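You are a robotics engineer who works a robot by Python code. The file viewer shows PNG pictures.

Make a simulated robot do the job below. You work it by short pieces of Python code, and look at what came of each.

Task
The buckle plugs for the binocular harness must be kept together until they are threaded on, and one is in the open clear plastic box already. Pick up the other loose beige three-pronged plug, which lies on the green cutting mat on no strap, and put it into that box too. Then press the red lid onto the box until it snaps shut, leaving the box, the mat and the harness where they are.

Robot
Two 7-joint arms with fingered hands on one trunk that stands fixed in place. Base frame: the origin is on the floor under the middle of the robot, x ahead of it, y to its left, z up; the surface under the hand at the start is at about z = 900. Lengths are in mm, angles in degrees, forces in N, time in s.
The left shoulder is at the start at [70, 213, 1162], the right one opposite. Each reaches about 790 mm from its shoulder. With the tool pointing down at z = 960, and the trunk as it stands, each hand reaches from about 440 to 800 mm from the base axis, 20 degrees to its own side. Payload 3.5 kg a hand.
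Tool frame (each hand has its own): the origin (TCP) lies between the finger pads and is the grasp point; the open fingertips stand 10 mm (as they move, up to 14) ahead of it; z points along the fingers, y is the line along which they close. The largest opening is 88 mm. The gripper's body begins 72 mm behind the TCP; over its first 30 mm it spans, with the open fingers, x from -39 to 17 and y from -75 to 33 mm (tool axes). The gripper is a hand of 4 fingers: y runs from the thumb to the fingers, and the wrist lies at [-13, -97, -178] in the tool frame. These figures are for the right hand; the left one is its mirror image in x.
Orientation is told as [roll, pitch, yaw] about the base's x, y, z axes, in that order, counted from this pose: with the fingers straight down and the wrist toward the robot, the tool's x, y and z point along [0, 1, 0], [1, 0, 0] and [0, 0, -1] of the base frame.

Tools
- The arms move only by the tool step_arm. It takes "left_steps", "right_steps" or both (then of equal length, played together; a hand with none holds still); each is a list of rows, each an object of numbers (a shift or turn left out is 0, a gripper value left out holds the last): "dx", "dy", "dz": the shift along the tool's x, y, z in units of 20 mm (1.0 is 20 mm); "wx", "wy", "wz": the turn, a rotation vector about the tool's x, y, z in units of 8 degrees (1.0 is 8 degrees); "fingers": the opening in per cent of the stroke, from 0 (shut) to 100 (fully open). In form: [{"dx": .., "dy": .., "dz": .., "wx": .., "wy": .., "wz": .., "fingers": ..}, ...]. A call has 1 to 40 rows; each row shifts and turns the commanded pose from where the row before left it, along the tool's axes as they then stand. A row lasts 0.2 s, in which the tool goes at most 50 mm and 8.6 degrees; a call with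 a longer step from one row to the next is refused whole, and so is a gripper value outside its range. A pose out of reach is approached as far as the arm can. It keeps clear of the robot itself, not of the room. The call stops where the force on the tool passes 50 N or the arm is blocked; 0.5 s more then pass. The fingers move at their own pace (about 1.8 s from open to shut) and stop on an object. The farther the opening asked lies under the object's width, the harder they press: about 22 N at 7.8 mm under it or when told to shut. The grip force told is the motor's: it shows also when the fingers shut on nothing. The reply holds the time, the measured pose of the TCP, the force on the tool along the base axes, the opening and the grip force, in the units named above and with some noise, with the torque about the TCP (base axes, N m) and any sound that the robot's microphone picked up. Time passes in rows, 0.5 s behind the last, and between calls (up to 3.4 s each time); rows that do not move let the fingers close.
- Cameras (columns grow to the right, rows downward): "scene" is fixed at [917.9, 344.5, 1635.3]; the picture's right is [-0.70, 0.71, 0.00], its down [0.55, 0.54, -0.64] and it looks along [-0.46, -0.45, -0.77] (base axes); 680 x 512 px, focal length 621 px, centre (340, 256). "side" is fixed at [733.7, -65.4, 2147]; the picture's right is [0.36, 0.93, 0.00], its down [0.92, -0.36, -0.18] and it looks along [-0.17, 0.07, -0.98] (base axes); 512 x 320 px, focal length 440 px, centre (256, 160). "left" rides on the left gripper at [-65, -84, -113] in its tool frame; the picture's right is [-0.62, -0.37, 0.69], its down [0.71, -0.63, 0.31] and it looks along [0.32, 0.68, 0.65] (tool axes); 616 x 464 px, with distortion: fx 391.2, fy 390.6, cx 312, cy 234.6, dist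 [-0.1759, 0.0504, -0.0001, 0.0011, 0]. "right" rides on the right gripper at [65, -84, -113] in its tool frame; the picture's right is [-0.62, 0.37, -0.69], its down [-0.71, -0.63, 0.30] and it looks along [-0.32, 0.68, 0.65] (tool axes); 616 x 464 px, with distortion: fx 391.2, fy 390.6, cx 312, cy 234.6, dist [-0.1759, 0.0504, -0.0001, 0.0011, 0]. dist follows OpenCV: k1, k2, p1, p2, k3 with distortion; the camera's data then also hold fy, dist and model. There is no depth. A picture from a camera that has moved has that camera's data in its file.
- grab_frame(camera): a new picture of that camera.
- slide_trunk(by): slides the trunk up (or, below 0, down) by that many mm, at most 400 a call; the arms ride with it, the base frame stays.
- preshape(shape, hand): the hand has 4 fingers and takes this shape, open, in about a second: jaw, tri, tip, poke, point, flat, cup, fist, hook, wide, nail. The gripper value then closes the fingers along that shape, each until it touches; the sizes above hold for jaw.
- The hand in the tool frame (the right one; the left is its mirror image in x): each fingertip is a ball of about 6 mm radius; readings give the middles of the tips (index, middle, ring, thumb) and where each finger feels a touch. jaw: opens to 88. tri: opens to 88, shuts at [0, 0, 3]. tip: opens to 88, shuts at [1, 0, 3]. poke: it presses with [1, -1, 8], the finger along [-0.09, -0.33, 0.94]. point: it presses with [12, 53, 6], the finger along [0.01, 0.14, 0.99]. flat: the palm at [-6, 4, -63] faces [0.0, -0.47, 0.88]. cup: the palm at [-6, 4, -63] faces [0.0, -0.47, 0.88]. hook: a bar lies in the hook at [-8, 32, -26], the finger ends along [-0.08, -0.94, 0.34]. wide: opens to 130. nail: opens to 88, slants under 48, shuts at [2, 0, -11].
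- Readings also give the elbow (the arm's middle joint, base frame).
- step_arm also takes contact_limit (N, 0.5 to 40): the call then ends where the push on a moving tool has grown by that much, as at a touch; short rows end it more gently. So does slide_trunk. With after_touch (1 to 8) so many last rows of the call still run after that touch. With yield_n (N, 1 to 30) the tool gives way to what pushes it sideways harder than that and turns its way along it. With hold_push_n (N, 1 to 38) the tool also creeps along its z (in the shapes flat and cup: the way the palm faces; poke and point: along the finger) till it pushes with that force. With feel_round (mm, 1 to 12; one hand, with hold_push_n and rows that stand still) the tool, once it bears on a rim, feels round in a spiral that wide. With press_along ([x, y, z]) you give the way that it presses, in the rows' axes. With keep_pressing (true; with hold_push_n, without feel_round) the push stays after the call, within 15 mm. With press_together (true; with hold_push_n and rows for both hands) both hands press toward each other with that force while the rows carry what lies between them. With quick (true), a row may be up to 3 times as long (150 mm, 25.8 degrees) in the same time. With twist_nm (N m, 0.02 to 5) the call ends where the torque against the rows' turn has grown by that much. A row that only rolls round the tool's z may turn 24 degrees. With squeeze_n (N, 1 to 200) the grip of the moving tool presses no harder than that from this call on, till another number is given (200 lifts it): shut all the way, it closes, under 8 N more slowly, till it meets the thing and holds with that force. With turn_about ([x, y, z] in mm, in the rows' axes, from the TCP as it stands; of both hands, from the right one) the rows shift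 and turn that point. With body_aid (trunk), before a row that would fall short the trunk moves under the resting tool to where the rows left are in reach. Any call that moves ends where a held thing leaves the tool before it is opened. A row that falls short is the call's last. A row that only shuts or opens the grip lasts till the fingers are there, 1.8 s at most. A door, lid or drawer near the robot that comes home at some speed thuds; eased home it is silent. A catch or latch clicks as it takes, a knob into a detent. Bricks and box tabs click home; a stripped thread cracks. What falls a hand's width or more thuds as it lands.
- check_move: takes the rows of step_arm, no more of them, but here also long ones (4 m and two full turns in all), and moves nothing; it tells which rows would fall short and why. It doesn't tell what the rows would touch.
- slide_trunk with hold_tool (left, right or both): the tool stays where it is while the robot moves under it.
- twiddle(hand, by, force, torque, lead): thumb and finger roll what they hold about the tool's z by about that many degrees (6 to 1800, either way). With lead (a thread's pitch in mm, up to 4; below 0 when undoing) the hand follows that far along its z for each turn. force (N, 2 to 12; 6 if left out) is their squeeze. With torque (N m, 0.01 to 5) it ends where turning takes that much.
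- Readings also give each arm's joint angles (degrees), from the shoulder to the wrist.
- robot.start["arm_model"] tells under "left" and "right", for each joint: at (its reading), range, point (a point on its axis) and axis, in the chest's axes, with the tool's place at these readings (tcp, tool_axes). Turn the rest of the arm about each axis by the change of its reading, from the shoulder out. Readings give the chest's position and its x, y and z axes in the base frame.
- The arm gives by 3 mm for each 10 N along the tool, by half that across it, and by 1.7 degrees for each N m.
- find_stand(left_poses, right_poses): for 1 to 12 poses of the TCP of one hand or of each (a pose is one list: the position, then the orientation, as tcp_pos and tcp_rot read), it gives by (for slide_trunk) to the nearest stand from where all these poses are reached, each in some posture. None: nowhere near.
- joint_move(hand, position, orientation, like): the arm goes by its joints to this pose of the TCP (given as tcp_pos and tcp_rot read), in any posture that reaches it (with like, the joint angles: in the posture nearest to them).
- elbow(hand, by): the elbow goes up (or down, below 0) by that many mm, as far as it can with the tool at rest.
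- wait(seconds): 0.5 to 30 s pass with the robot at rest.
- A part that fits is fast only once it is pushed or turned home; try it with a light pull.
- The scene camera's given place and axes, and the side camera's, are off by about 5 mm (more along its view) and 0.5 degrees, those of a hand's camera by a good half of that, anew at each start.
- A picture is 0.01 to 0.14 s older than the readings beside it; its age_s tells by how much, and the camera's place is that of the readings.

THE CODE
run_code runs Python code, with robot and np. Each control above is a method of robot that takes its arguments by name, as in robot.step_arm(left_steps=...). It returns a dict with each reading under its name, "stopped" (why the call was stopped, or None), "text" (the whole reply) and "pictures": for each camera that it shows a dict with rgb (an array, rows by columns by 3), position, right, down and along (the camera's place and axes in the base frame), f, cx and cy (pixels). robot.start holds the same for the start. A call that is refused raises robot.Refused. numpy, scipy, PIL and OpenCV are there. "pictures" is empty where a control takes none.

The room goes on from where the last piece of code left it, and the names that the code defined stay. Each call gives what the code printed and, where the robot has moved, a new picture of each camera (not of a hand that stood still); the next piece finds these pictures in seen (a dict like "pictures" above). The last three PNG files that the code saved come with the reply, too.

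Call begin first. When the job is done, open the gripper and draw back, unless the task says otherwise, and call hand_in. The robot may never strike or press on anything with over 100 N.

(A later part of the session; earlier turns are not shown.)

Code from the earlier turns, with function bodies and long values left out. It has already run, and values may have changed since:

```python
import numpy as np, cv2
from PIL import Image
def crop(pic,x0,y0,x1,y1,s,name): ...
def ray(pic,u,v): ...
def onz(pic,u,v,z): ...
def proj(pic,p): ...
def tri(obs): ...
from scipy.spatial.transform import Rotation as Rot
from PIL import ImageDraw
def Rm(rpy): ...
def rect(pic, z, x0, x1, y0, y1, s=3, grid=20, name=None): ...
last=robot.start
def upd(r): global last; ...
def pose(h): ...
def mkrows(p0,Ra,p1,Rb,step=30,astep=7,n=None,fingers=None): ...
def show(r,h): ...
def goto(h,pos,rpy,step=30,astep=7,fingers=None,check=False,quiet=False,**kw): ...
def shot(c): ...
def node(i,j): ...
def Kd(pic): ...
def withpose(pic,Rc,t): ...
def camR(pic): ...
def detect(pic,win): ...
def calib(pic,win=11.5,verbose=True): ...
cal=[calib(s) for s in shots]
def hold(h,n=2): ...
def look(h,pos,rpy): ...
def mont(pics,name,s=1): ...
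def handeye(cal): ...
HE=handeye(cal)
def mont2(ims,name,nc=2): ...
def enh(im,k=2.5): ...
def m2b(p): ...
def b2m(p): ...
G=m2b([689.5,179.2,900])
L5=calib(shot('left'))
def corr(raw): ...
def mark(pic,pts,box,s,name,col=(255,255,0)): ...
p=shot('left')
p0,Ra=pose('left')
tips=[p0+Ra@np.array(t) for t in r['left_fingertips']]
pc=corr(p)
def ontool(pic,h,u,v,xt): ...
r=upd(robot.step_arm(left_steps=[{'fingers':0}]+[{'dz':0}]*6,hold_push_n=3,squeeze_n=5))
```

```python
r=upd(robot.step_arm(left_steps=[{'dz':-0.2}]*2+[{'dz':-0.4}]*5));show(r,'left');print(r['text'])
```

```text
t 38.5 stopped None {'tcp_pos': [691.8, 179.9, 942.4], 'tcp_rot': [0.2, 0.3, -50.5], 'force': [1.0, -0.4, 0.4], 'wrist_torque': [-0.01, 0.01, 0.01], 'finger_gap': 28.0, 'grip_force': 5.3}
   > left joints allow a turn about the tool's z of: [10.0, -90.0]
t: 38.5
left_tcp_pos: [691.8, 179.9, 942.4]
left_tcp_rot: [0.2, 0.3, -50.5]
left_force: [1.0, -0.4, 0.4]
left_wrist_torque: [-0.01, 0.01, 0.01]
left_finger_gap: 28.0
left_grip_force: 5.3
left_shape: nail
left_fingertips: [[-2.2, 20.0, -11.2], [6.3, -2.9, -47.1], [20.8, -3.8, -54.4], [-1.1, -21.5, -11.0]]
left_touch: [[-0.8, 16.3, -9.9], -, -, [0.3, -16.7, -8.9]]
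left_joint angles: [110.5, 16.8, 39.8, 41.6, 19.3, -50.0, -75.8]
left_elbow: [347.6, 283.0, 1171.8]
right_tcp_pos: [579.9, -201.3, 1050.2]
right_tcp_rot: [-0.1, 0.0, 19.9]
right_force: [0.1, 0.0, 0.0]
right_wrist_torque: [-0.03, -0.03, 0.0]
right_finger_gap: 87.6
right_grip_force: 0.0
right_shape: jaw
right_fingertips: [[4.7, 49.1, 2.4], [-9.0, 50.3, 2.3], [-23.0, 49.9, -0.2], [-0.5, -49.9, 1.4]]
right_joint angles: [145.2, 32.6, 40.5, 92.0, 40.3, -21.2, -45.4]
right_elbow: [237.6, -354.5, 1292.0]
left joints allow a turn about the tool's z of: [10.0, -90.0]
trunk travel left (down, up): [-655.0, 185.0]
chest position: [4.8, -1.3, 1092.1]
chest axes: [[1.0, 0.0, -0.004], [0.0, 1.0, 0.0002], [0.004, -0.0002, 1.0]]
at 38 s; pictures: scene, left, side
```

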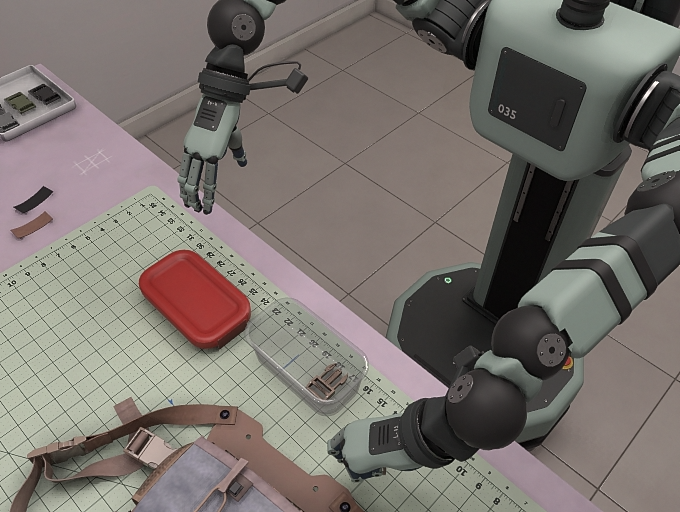

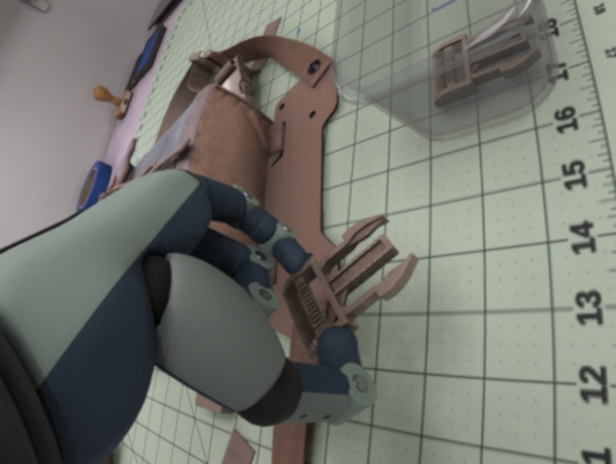

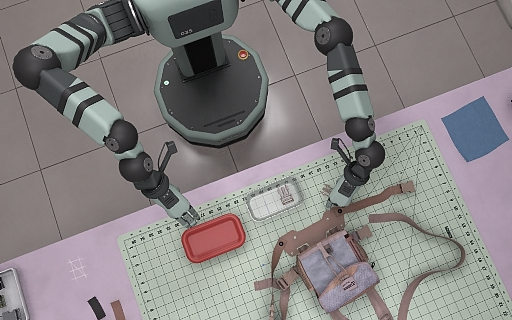

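```python
def Rt(yaw,t): return Rot.from_euler('y',-t,degrees=True).as_matrix()@Rm([0,0,yaw])
goto('left',[680,180,1000],[0,0,-50.5],step=12)
for yaw,t in[(-88,10),(-88,14),(-80,10)]:
    p0,Ra=pose('left')
    rows=mkrows(p0,Ra,np.array([652,12,1000.]),Rt(yaw,t))+mkrows(np.array([652,12,1000.]),Rt(yaw,t),np.array([654,12,900.]),Rt(yaw,t))
    print(yaw,t,robot.check_move(left_steps=rows)['text'])
```

```text
t 39.9 stopped None {'tcp_pos': [679.1, 181.5, 1000.1], 'tcp_rot': [-0.1, -0.3, -50.5], 'force': [1.4, -0.1, -0.3], 'wrist_torque': [-0.03, 0.03, 0.0], 'finger_gap': 28.0, 'grip_force': 4.8}
   > left joints allow a turn about the tool's z of: [10.0, -90.0]
-88 10 every row is in reach
left fingertips at the last pose, as now bent (base frame): [[650.0, -9.0, 911.0], [652.0, 14.0, 948.0], [665.0, 16.0, 957.0], [649.0, 32.0, 911.0]]
-88 14 every row is in reach
left fingertips at the last pose, as now bent (base frame): [[649.0, -9.0, 911.0], [649.0, 15.0, 948.0], [660.0, 16.0, 958.0], [648.0, 32.0, 910.0]]
-80 10 every row is in reach
left fingertips at the last pose, as now bent (base frame): [[653.0, -8.0, 911.0], [651.0, 16.0, 948.0], [664.0, 19.0, 957.0], [646.0, 32.0, 910.0]]
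at 40 s; pictures: scene, left, side
```

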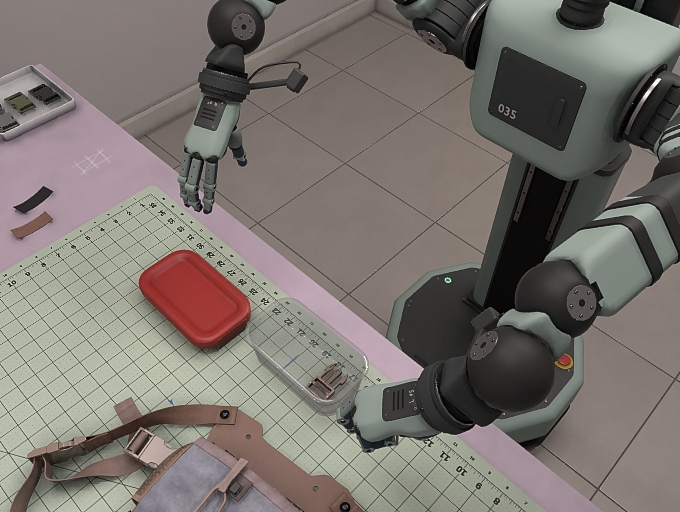

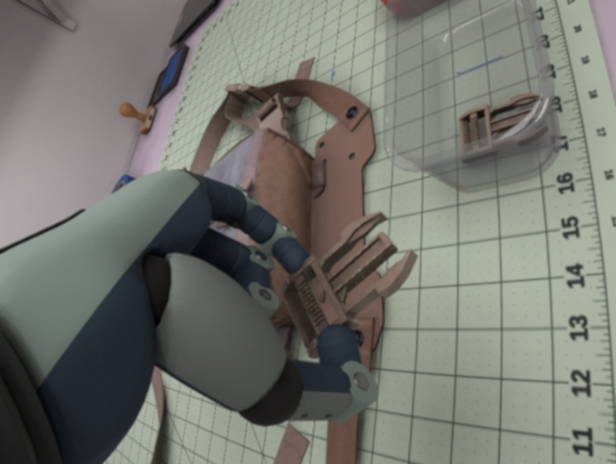

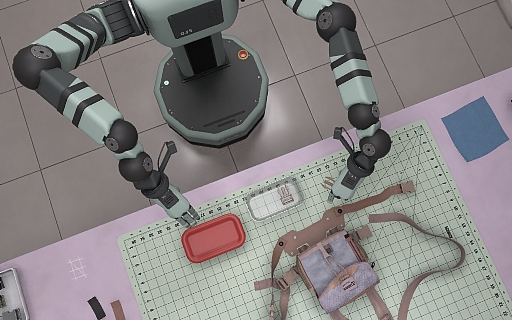

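```python
goto('right',[600,-200,1040],[0,0,60],check=True)
goto('left',[656,12,995],Rt(-88,8),step=14,astep=3)
goto('right',[640,-210,1000],[0,0,65])
r=hold('left',2);show(r,'left')
```

```text
every row is in reach
right fingertips at the last pose, as now bent (base frame): [[620.0, -152.0, 1039.0], [633.0, -158.0, 1038.0], [645.0, -165.0, 1041.0], [575.0, -241.0, 1040.0]]
t 43.0 stopped None {'tcp_pos': [654.9, 11.3, 994.2], 'tcp_rot': [7.5, 0.0, -88.2], 'force': [0.7, -0.2, 0.3], 'wrist_torque': [-0.01, -0.01, -0.01], 'finger_gap': 27.9, 'grip_force': 5.3}
   > left joints allow a turn about the tool's z of: [0.0, -120.0]
t 45.1 stopped None {'tcp_pos': [640.7, -211.7, 1000.4], 'tcp_rot': [0.1, -0.2, 64.9], 'force': [-0.1, -0.7, 0.0], 'wrist_torque': [0.05, -0.01, 0.0], 'finger_gap': 87.6, 'grip_force': 0.2}
   > right joints allow a turn about the tool's z of: [130.0, -20.0]
t 46.3 stopped None {'tcp_pos': [654.1, 11.3, 994.7], 'tcp_rot': [7.7, -0.1, -88.1], 'force': [0.0, 0.5, 0.1], 'wrist_torque': [-0.02, -0.05, 0.0], 'finger_gap': 27.8, 'grip_force': 4.7}
   > left joints allow a turn about the tool's z of: [0.0, -120.0]
at 46 s; pictures: scene, right, left, side
```

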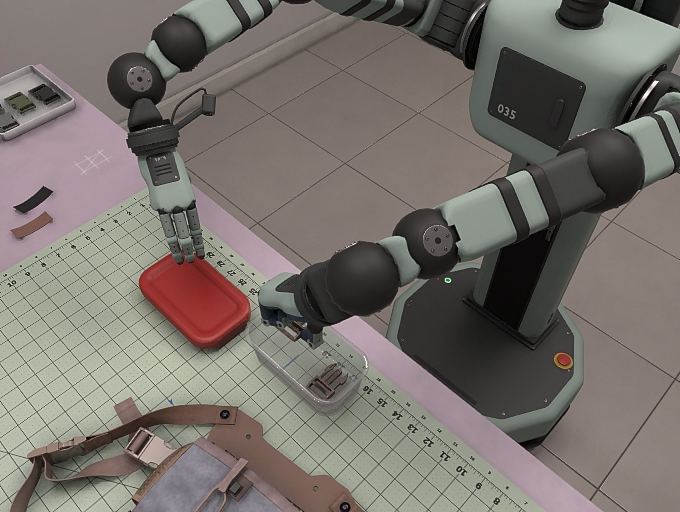

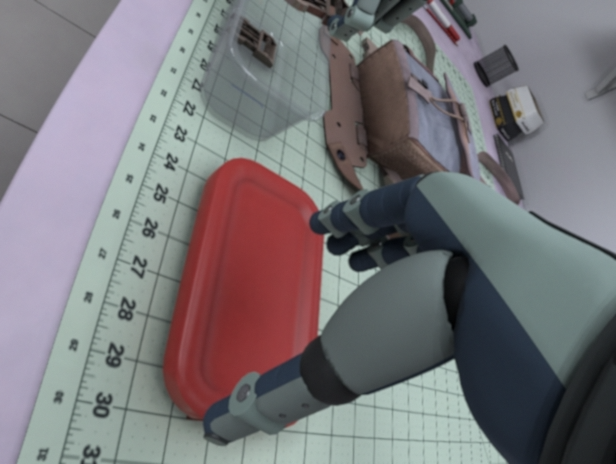

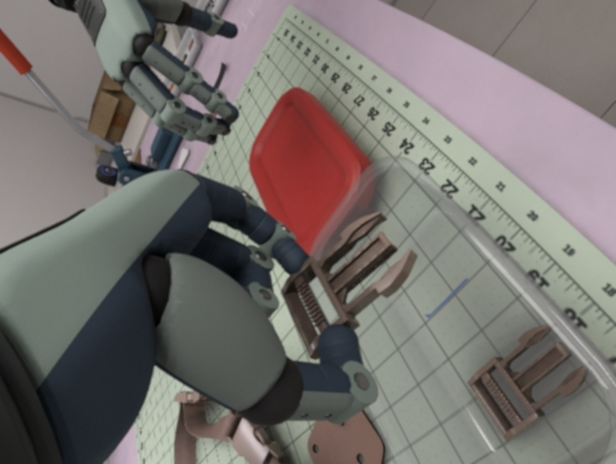

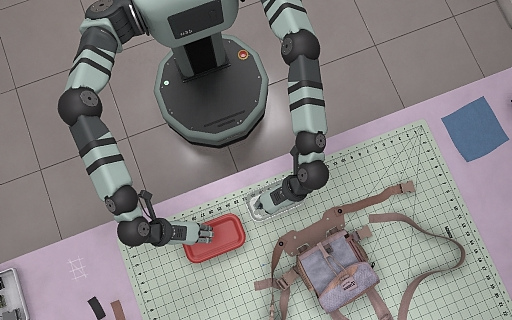

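```python
goto('right',[655,-190,1000],[0,-25,80])
pl=corr(shot('left'));p0,Ra=pose('left')
def ontooly(pic,h,u,v,yt):
    p0,Ra=pose(h);o,d=ray(pic,u,v);o=Ra.T@(o-p0);d=Ra.T@d;return (o+d*(yt-o[1])/d[1]).round(1)
print('prong tips',ontooly(pl,'left',413,254,-11),ontooly(pl,'left',383,214,10))
goto('left',[655,12,945],Rt(-88,8),step=8,contact_limit=2)
r=hold('left',2);show(r,'left')
pr=corr(shot('right'))
mark(pr,[],(150,0,450,250),4,'a.png')
```

```text
t 48.4 stopped None {'tcp_pos': [654.7, -185.5, 1000.7], 'tcp_rot': [-0.2, -25.0, 80.5], 'force': [-0.8, 0.4, 0.3], 'wrist_torque': [-0.02, -0.01, 0.02], 'finger_gap': 87.6, 'grip_force': 0.1}
   > right joints allow a turn about the tool's z of: [140.0, 0.0]
prong tips [-37.5 -11.   -3.7] [-38.2  10.   -4.1]
t 50.9 stopped None {'tcp_pos': [656.9, 10.5, 944.5], 'tcp_rot': [8.2, -0.1, -88.1], 'force': [0.4, 0.6, -0.1], 'wrist_torque': [-0.01, -0.02, -0.02], 'finger_gap': 28.2, 'grip_force': 4.8}
   > left joints allow a turn about the tool's z of: [0.0, -120.0]
t 51.3 stopped None {'tcp_pos': [656.9, 10.6, 944.8], 'tcp_rot': [8.4, 0.0, -88.1], 'force': [0.0, 0.1, -0.6], 'wrist_torque': [0.02, 0.01, -0.02], 'finger_gap': 28.2, 'grip_force': 5.3}
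   > left joints allow a turn about the tool's z of: [0.0, -120.0]
at 51 s; pictures: scene, right, left, side, a.png
```

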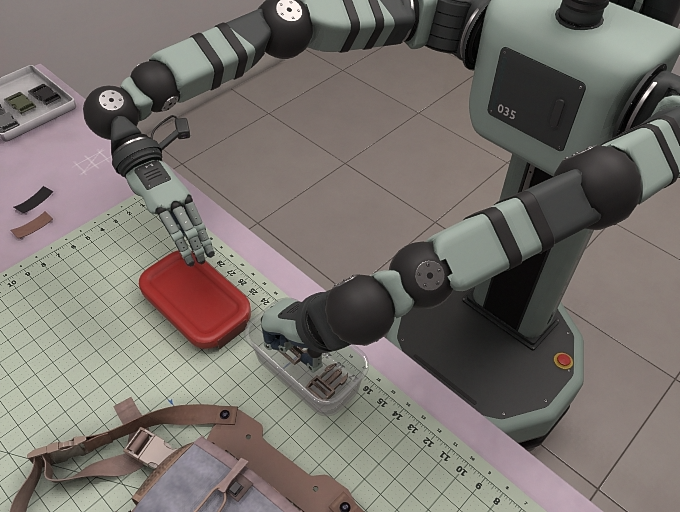

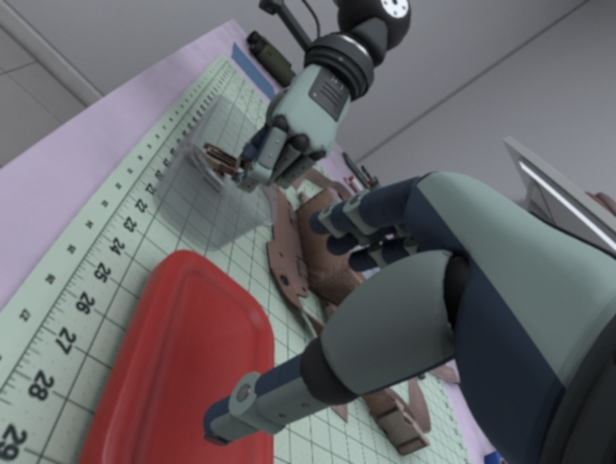

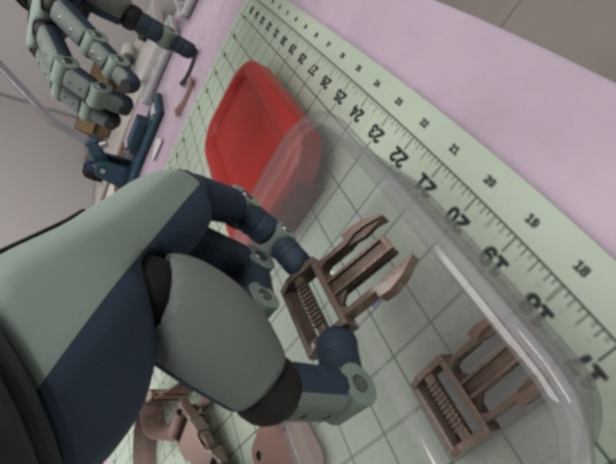

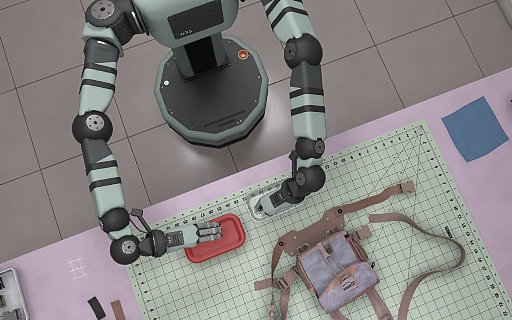

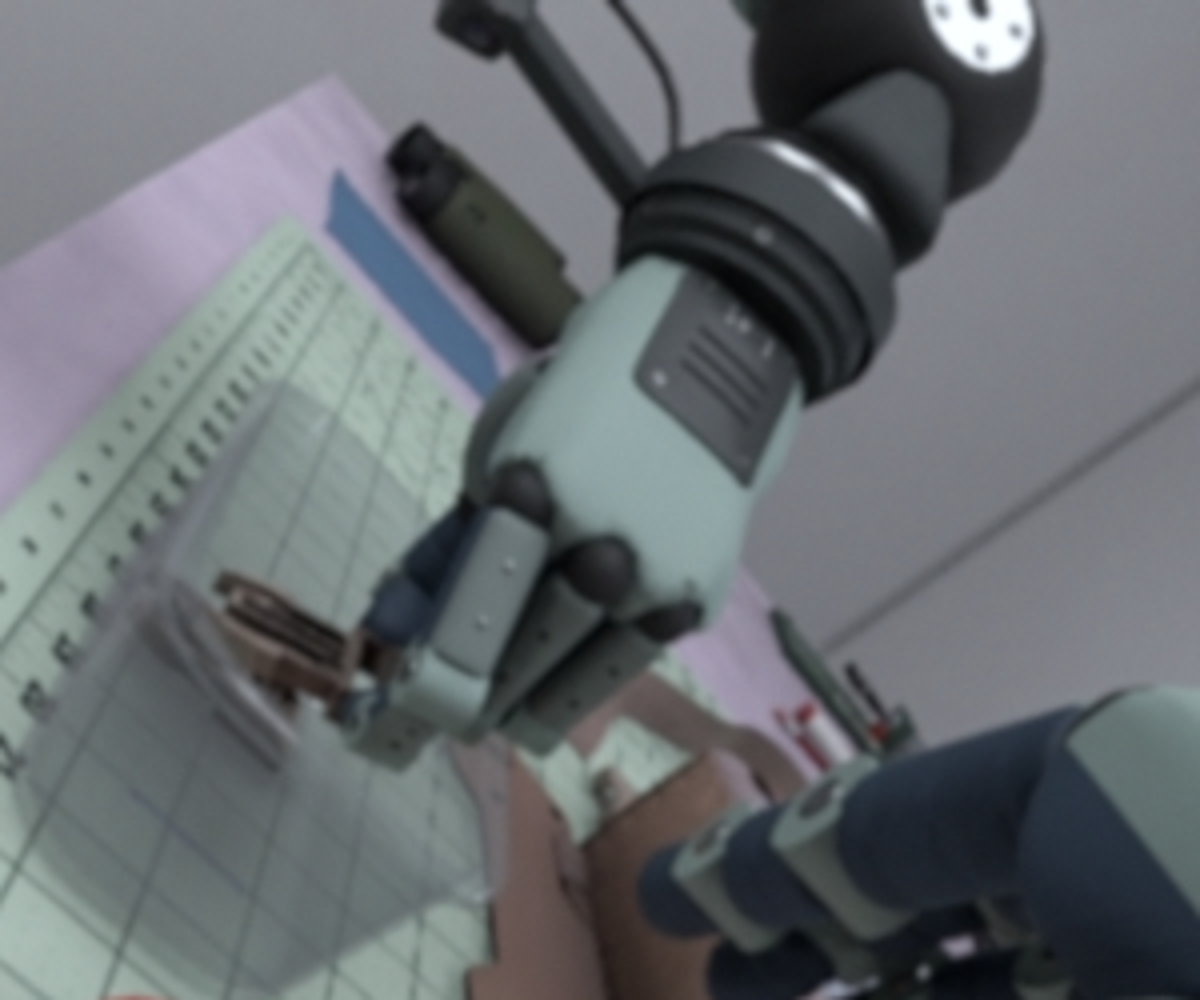

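```python
goto('left',[656,10,920],Rt(-88,8.3),step=4,contact_limit=1.5)
if last['stopped'] is None:
    goto('left',[656,9,906],Rt(-88,8.3),step=2,contact_limit=1.5)
r=hold('left',3);show(r,'left');print(r.get('left_touch'))
pr=corr(shot('right'))
mark(pr,[],(120,40,400,290),4,'a.png')
```

```text
t 53.2 stopped None {'tcp_pos': [655.9, 9.6, 920.6], 'tcp_rot': [8.2, -0.7, -88.1], 'force': [-0.2, -0.6, -0.6], 'wrist_torque': [-0.03, -0.04, 0.02], 'finger_gap': 28.2, 'grip_force': 5.2}
   > left joints allow a turn about the tool's z of: [0.0, -120.0]
t 55.5 stopped stopped in row 8 (left hand): the force on the tool changed by as much as was asked; the commanded pose now lies on the row's line, as far along as the tool got {'tcp_pos': [655.6, 11.0, 906.9], 'tcp_rot': [8.4, -0.2, -88.1], 'force': [-0.2, -0.1, 0.0], 'wrist_torque': [-0.01, -0.01, 0.0], 'finger_gap': 28.2, 'grip_force': 5.3}
   > left joints allow a turn about the tool's z of: [0.0, -120.0]
   > stopped in row 8 (left hand): the force on the tool changed by as much as was asked; the commanded pose now lies on the row's line, as far along as the tool got
t 56.1 stopped None {'tcp_pos': [655.6, 11.0, 906.9], 'tcp_rot': [8.4, -0.3, -88.1], 'force': [0.3, -0.4, 0.4], 'wrist_torque': [0.02, -0.01, -0.02], 'finger_gap': 28.2, 'grip_force': 5.1}
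   > left joints allow a turn about the tool's z of: [0.0, -120.0]
[[-0.9, 15.9, -11.0], None, None, [-0.5, -18.2, -9.2]]
at 56 s; pictures: scene, left, side, a.png
```

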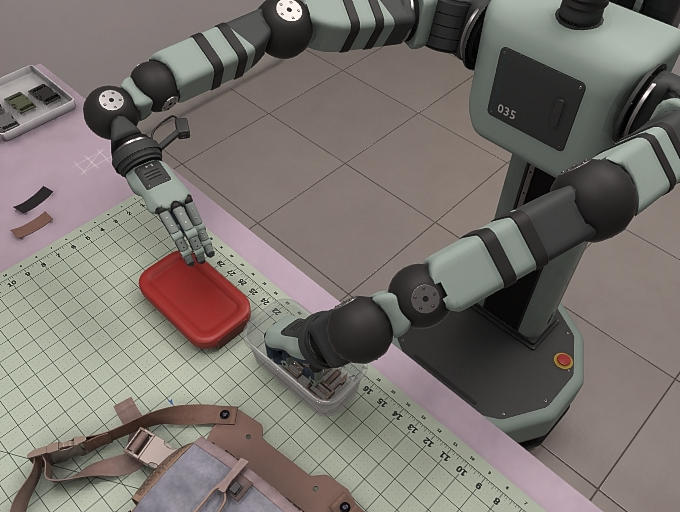

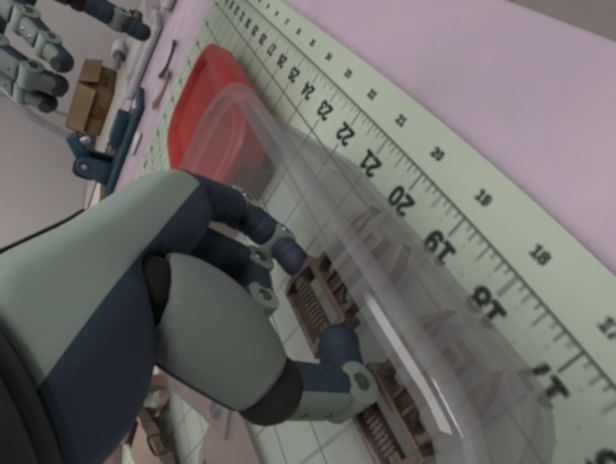

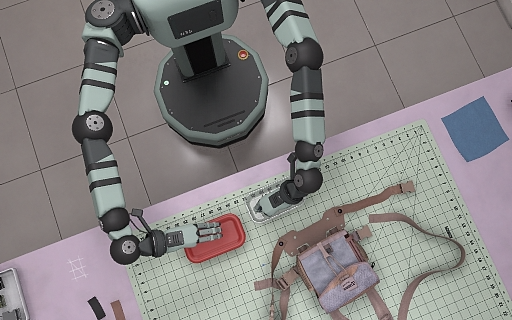

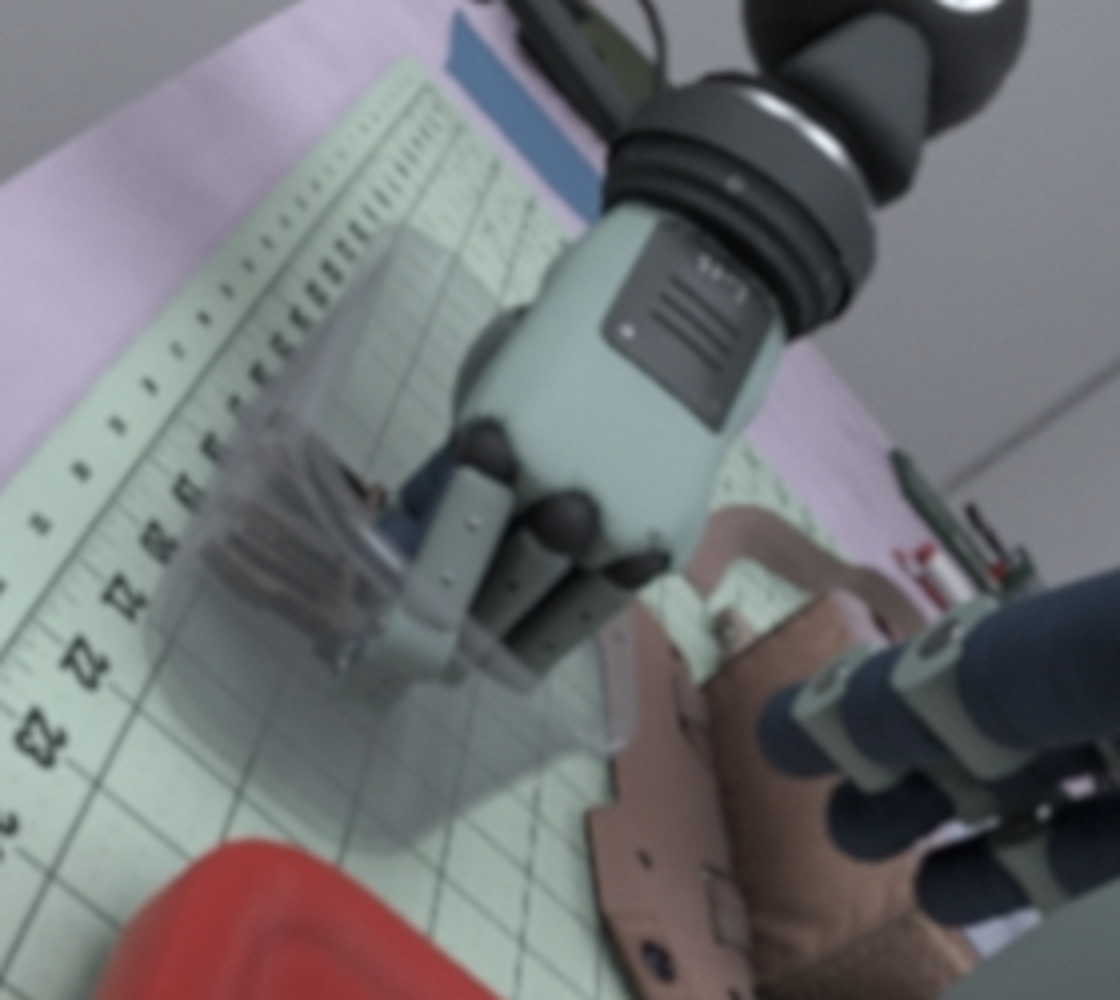

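```python
r=upd(robot.step_arm(left_steps=[{'fingers':44},{'dz':0},{'dz':0}]));show(r,'left');print(r.get('left_touch'))
pa=shot('left');Image.fromarray(pa['rgb']).save('a.png')
p0,Ra=pose('left')
goto('left',p0+[-2,0,25],Ra,step=5,contact_limit=3)
if last['stopped'] is None: goto('left',p0+[-4,0,100],Ra,step=12)
```

```text
t 58.0 stopped None {'tcp_pos': [655.6, 11.0, 906.8], 'tcp_rot': [8.4, -0.3, -88.1], 'force': [0.3, -0.3, -0.7], 'wrist_torque': [-0.01, -0.01, 0.01], 'finger_gap': 38.8, 'grip_force': 0.1}
   > left joints allow a turn about the tool's z of: [0.0, -120.0]
None
t 59.6 stopped None {'tcp_pos': [655.6, 9.9, 933.4], 'tcp_rot': [8.5, -0.3, -88.1], 'force': [-0.1, -0.2, 0.4], 'wrist_torque': [-0.03, 0.03, 0.0], 'finger_gap': 38.8, 'grip_force': 0.1}
   > left joints allow a turn about the tool's z of: [0.0, -120.0]
t 61.4 stopped None {'tcp_pos': [650.2, 11.3, 1008.0], 'tcp_rot': [8.4, -0.3, -88.1], 'force': [0.6, 0.2, -0.1], 'wrist_torque': [-0.01, 0.01, -0.01], 'finger_gap': 38.8, 'grip_force': 0.1}
   > left joints allow a turn about the tool's z of: [0.0, -120.0]
at 61 s; pictures: scene, left, side, a.png
```

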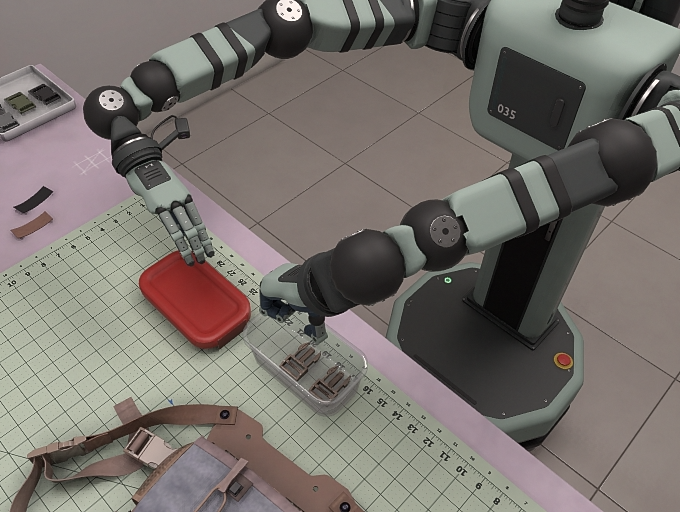

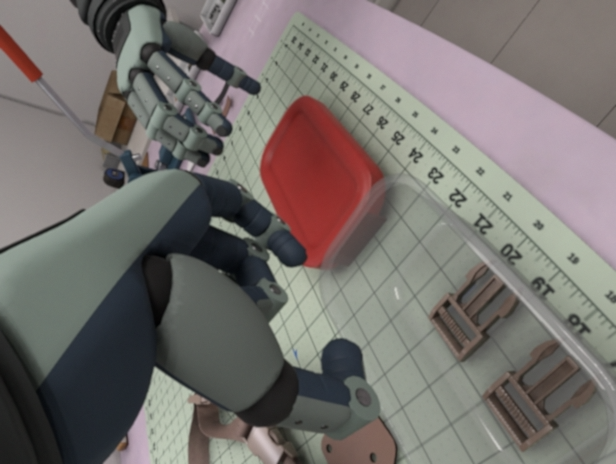

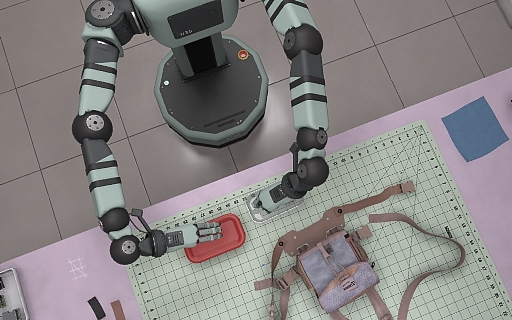

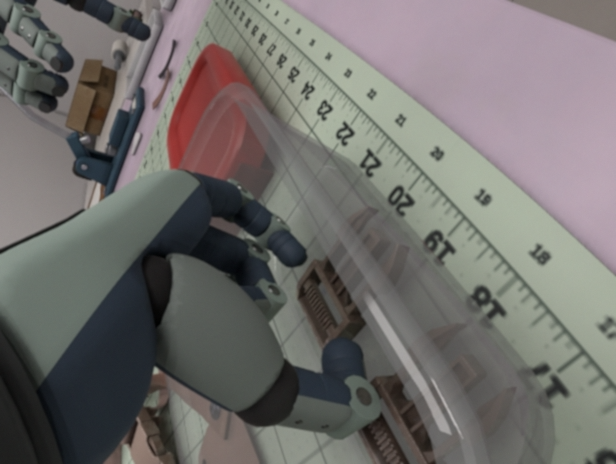

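```python
goto('left',[620,200,1050],[0,0,-45])
goto('right',[600,-220,1020],[0,-25,10])
goto('right',[560,-220,955],[0,-45,0],check=True)
goto('right',[540,-220,950],[0,-50,0],check=True)
```

```text
t 64.0 stopped None {'tcp_pos': [619.4, 200.1, 1048.8], 'tcp_rot': [-0.5, 0.1, -45.0], 'force': [0.1, 0.2, -0.2], 'wrist_torque': [0.0, -0.03, 0.04], 'finger_gap': 38.8, 'grip_force': 0.1}
   > left joints allow a turn about the tool's z of: [40.0, -110.0]
t 67.1 stopped None {'tcp_pos': [599.1, -219.5, 1020.8], 'tcp_rot': [0.1, -25.2, 10.0], 'force': [-0.6, 0.2, 0.8], 'wrist_torque': [0.0, -0.01, 0.0], 'finger_gap': 87.6, 'grip_force': 0.1}
   > right joints allow a turn about the tool's z of: [240.0, -220.0]
every row is in reach
right fingertips at the last pose, as now bent (base frame): [[596.0, -216.0, 988.0], [597.0, -230.0, 988.0], [595.0, -244.0, 990.0], [525.0, -221.0, 919.0]]
every row is in reach
right fingertips at the last pose, as now bent (base frame): [[573.0, -216.0, 986.0], [574.0, -230.0, 986.0], [572.0, -244.0, 988.0], [509.0, -221.0, 911.0]]
at 67 s; pictures: scene, right, left, side
```

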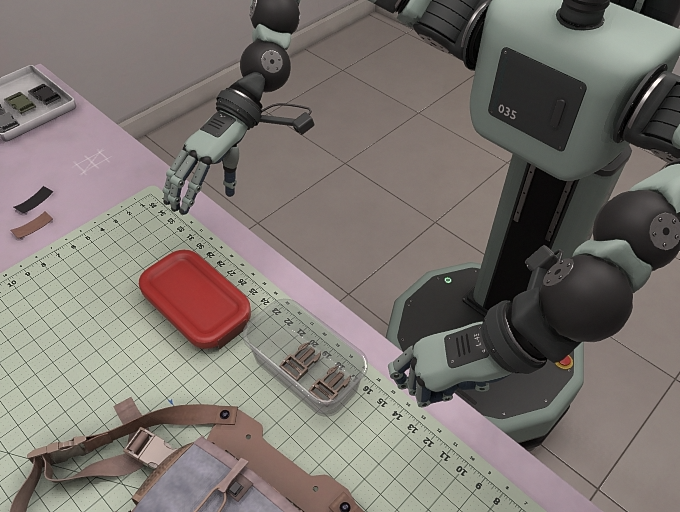

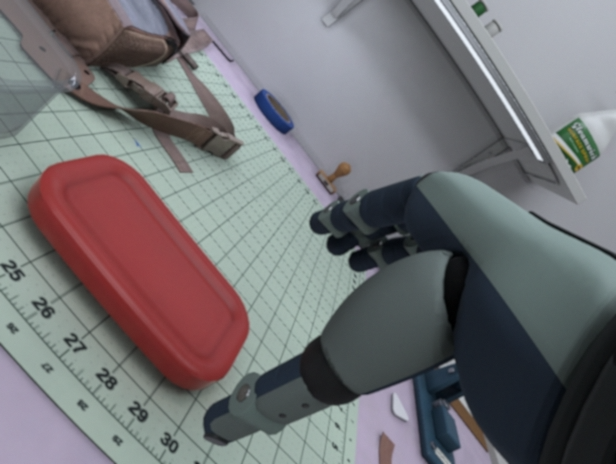

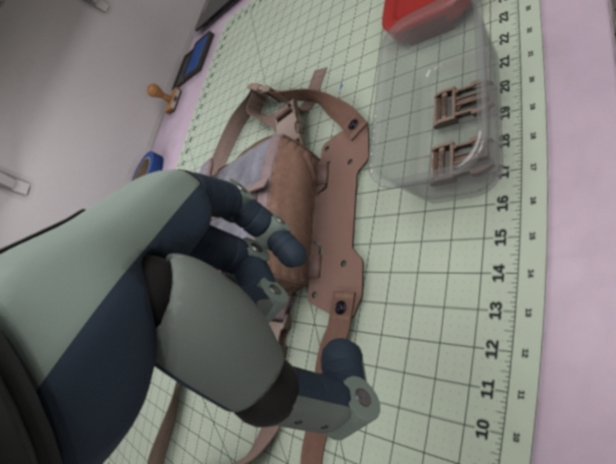

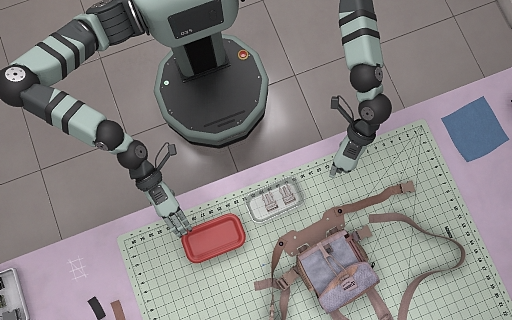

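```python
goto('right',[575,-220,972],[0,-60,0],check=True)
goto('right',[575,-220,972],[0,-60,0],step=15,astep=5)
hold('right');pa=corr(shot('right'))
def view(pic,target,fov_px,f,name=None,size=(1200,500)):
    o=pic['position'];a=np.array(target,float)-o;a/=np.linalg.norm(a);rt=np.cross(a,[0,0,1]);rt/=np.linalg.norm(rt);dn=np.cross(a,rt)
    W,H=size;U,V=np.meshgrid(np.arange(W)-W/2,np.arange(H)-H/2)
    pts=o+(a[None,None]*f+U[...,None]*rt+V[...,None]*dn)
    uv=proj(pic,pts.reshape(-1,3)).reshape(H,W,2).astype(np.float32)
    arr=cv2.remap(pic['rgb'],uv[...,0],uv[...,1],cv2.INTER_CUBIC)
    v=dict(rgb=arr,position=o,right=rt,down=dn,along=a,f=f,cx=W/2,cy=H/2)
    if name: Image.fromarray(arr).save(name)
    return v
VA=view(pa,[630,-171,912],0,1200,'a.png');print(pa['position'])
```

```text
every row is in reach
right fingertips at the last pose, as now bent (base frame): [[601.0, -216.0, 1013.0], [603.0, -230.0, 1014.0], [600.0, -244.0, 1015.0], [551.0, -221.0, 928.0]]
t 70.1 stopped None {'tcp_pos': [576.7, -221.3, 970.7], 'tcp_rot': [-0.3, -59.7, 0.1], 'force': [0.2, -0.6, -0.2], 'wrist_torque': [0.01, -0.07, 0.02], 'finger_gap': 88.0, 'grip_force': 0.1}
   > right joints allow a turn about the tool's z of: [0.0, -180.0]
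[ 435.05978882 -157.20738742  957.13731646]
at 71 s; pictures: scene, right, side, a.png
```

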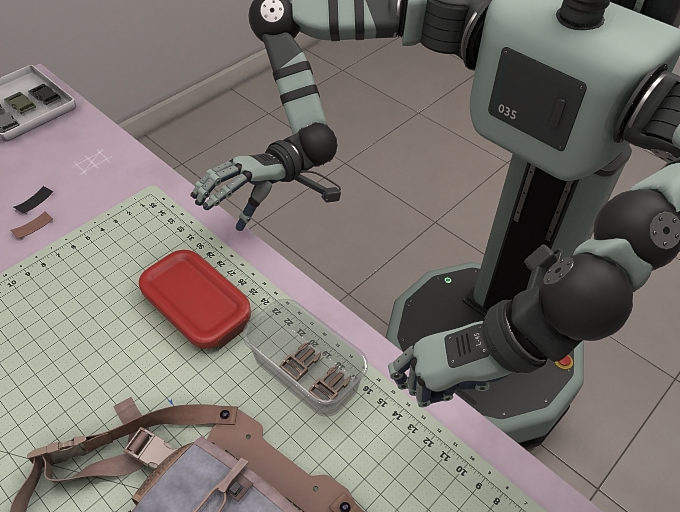

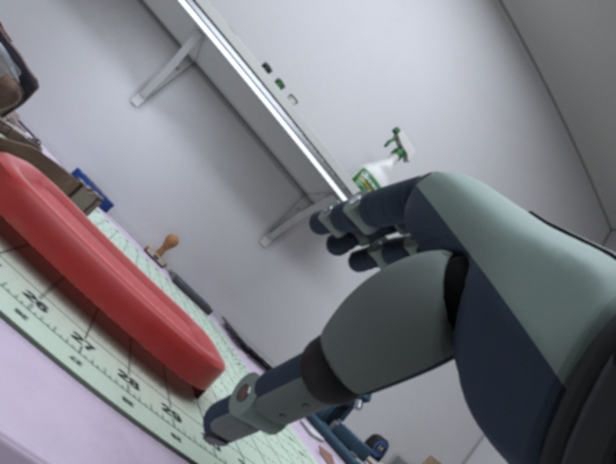

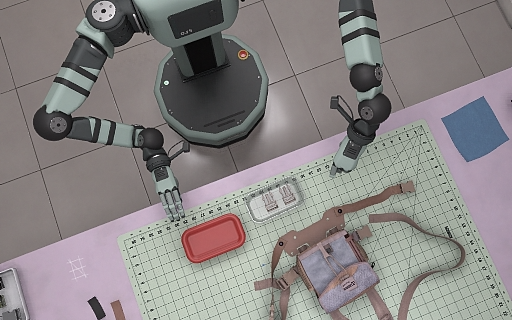

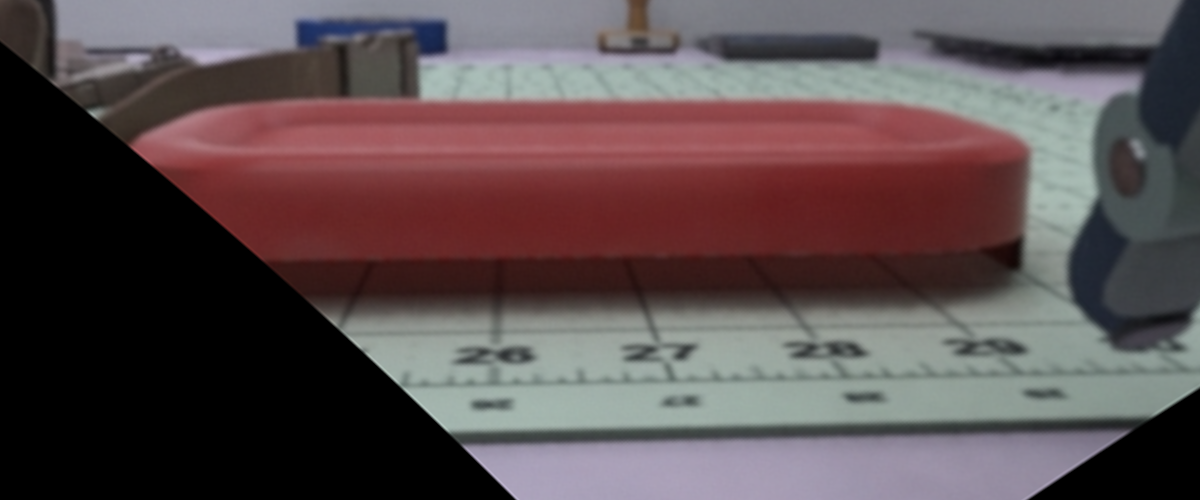

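```python
def onx(pic,u,v,x):
    o,d=ray(pic,u,v);return (o+d*(x-o[0])/d[0]).round(1)
print(onx(VA,600,258,632),onx(VA,600,168,632),onx(VA,600,152,637),onx(VA,600,99,726),onx(VA,1018,269,705),onx(VA,1029,160,660),onx(VA,1018,269,657), onz(VA,600,381,900.7))
goto('right',[560,-90,985],[0,-55,0],step=15,astep=5)
hold('right');pb=corr(shot('right'))
VB=view(pb,[600,24,935],0,1200,'a.png',size=(1300,700));print(pb['position'])
```

```text
[ 632.  -171.1  910.1] [ 632.  -171.1  925.5] [ 637.  -171.5  927.5] [ 726.  -177.8  927.3] [ 705.  -276.2  888.4] [ 660.  -256.8  921.7] [ 657.  -255.   900.6] [ 596.39966022 -168.62267381  900.7       ]
t 72.3 stopped None {'tcp_pos': [564.4, -127.4, 981.3], 'tcp_rot': [-0.3, -56.5, 0.7], 'force': [-0.3, 0.1, -0.6], 'wrist_torque': [0.02, -0.02, 0.0], 'finger_gap': 88.0, 'grip_force': 0.1}
   > right hand out of reach, approached as far as the arm can: row 7 (row 7: joint 5, 7 at its end (1 is at the shoulder); short by 9.0 mm and 1.0 degrees)
   > right joints allow a turn about the tool's z of: [0.0, -190.0]
[422.57497565 -65.00597681 974.37562436]
at 73 s; pictures: scene, right, side, a.png
```

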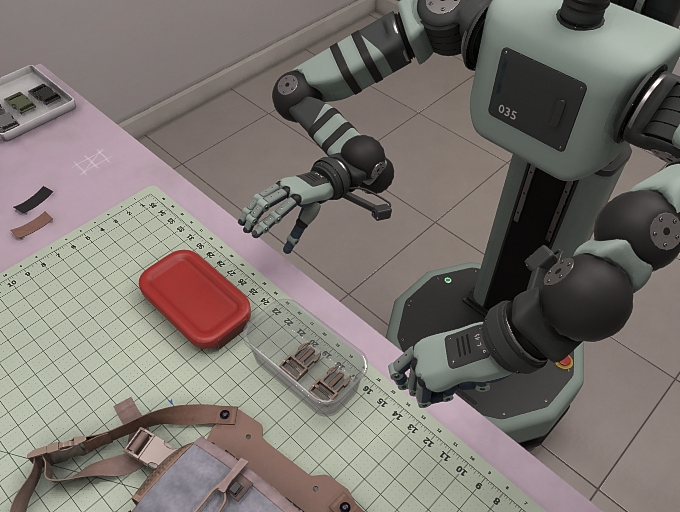

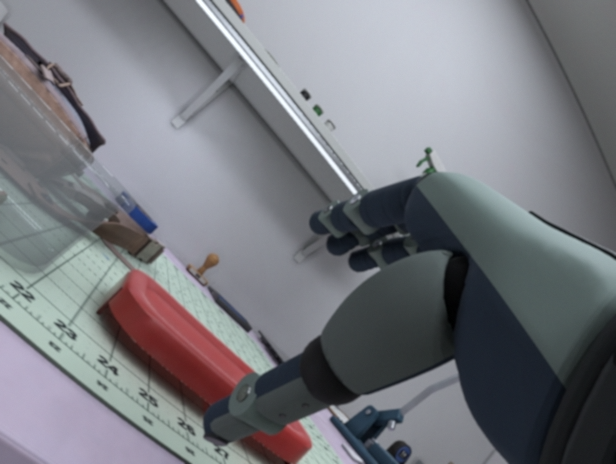

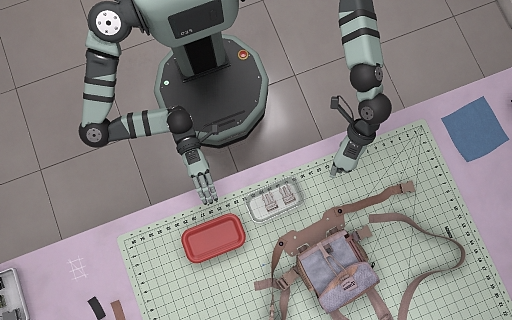

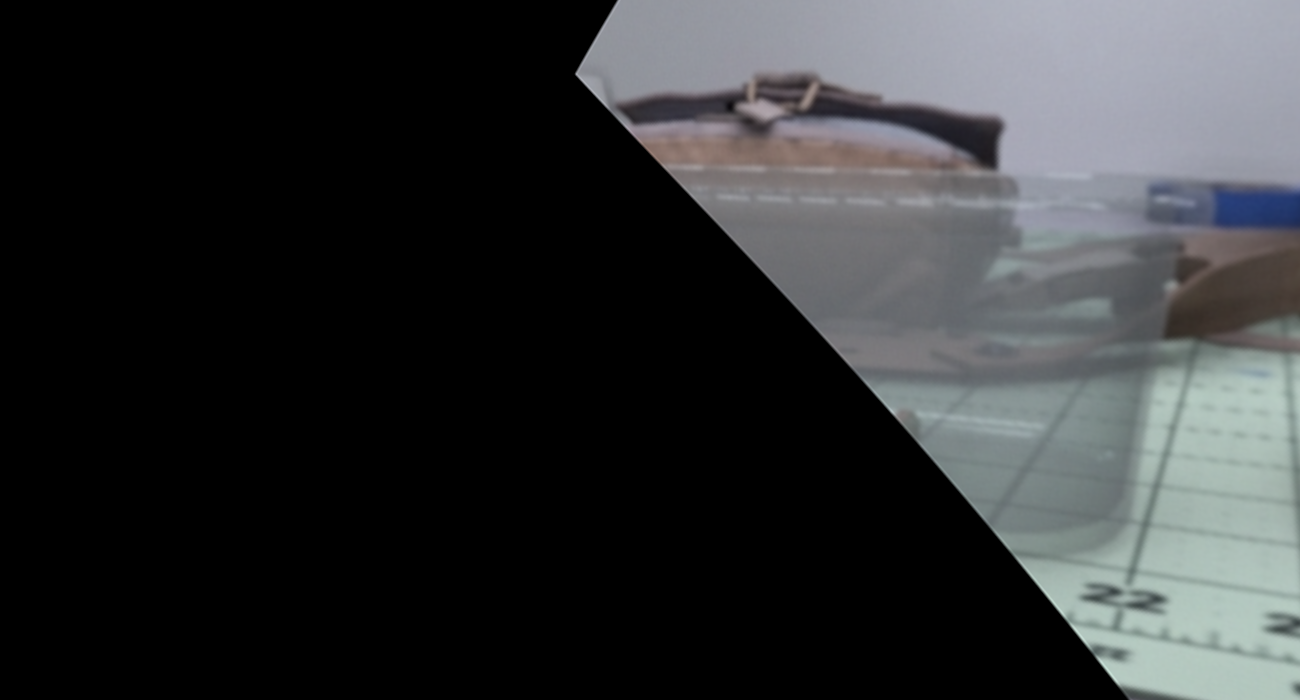

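```python
print(onx(VB,900,169,688),onx(VB,900,195,600),onx(VB,1100,225,600))
print(last['right_joint angles'],last['right_elbow'])
goto('right',[600,-200,1050],[0,0,0],check=True)
```

```text
[688.    6.1 962. ] [600.  -17.7 962.2] [600. -46. 959.]
[59.0, 37.4, 89.6, 124.0, -84.4, 54.9, -173.2] [285.1, -366.7, 962.3]
right hand would fall short: row 4, 5, 6, 7, 8, 9 (row 4: joint 3, 7 at its end (1 is at the shoulder); short by 13.0 mm and 6.0 degrees; another posture of the arm reaches the last pose; with body_aid the robot looks for a place from which the rows are in reach)
right fingertips at the last pose, as now bent (base frame): [[650.0, -195.0, 1047.0], [651.0, -209.0, 1046.0], [651.0, -223.0, 1049.0], [551.0, -200.0, 1048.0]]
at 73 s; pictures: scene, side
```

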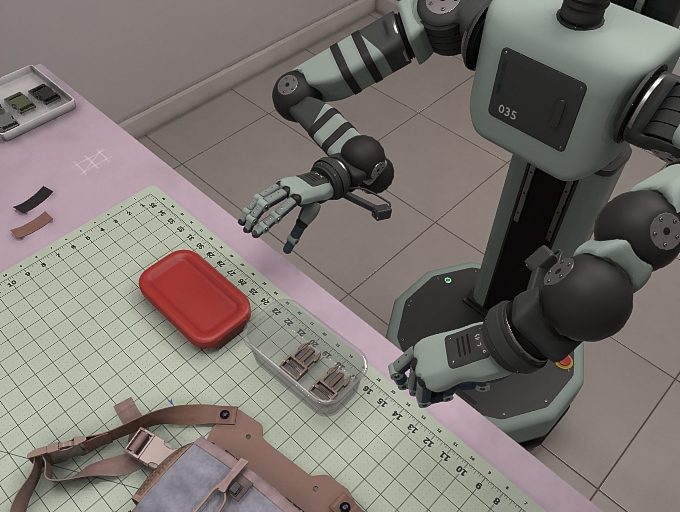

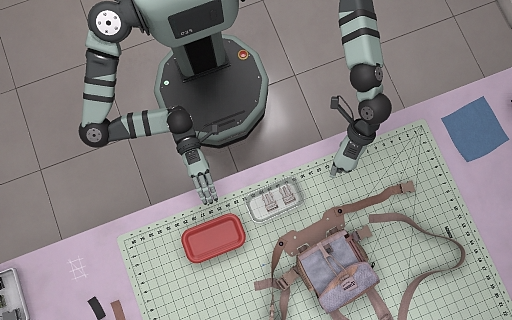

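```python
r=upd(robot.slide_trunk(by=170));show(r,'right')
try:
    r=upd(robot.joint_move(hand='right',position=[580,-200,1220],orientation=[0,0,0],like=[145,28,42,88,45,-20,-28]));show(r,'right');print(r['right_joint angles'],r['right_elbow'])
except robot.Refused as e: print(e)
```

```text
t 75.5 stopped None {'tcp_pos': [564.1, -126.7, 1149.0], 'tcp_rot': [-0.2, -56.4, 0.8], 'force': [0.2, 0.7, 0.9], 'wrist_torque': [0.0, 0.0, -0.01], 'finger_gap': 88.0, 'grip_force': 0.0}
t 78.9 stopped None {'tcp_pos': [580.6, -200.4, 1220.3], 'tcp_rot': [0.0, 0.2, 0.2], 'force': [0.6, 0.2, -0.2], 'wrist_torque': [0.01, 0.02, -0.04], 'finger_gap': 88.0, 'grip_force': 0.1}
[146.4, 26.5, 40.3, 93.7, 48.3, -14.7, -24.9] [239.1, -327.5, 1475.4]
at 79 s; pictures: scene, right, left, side
```

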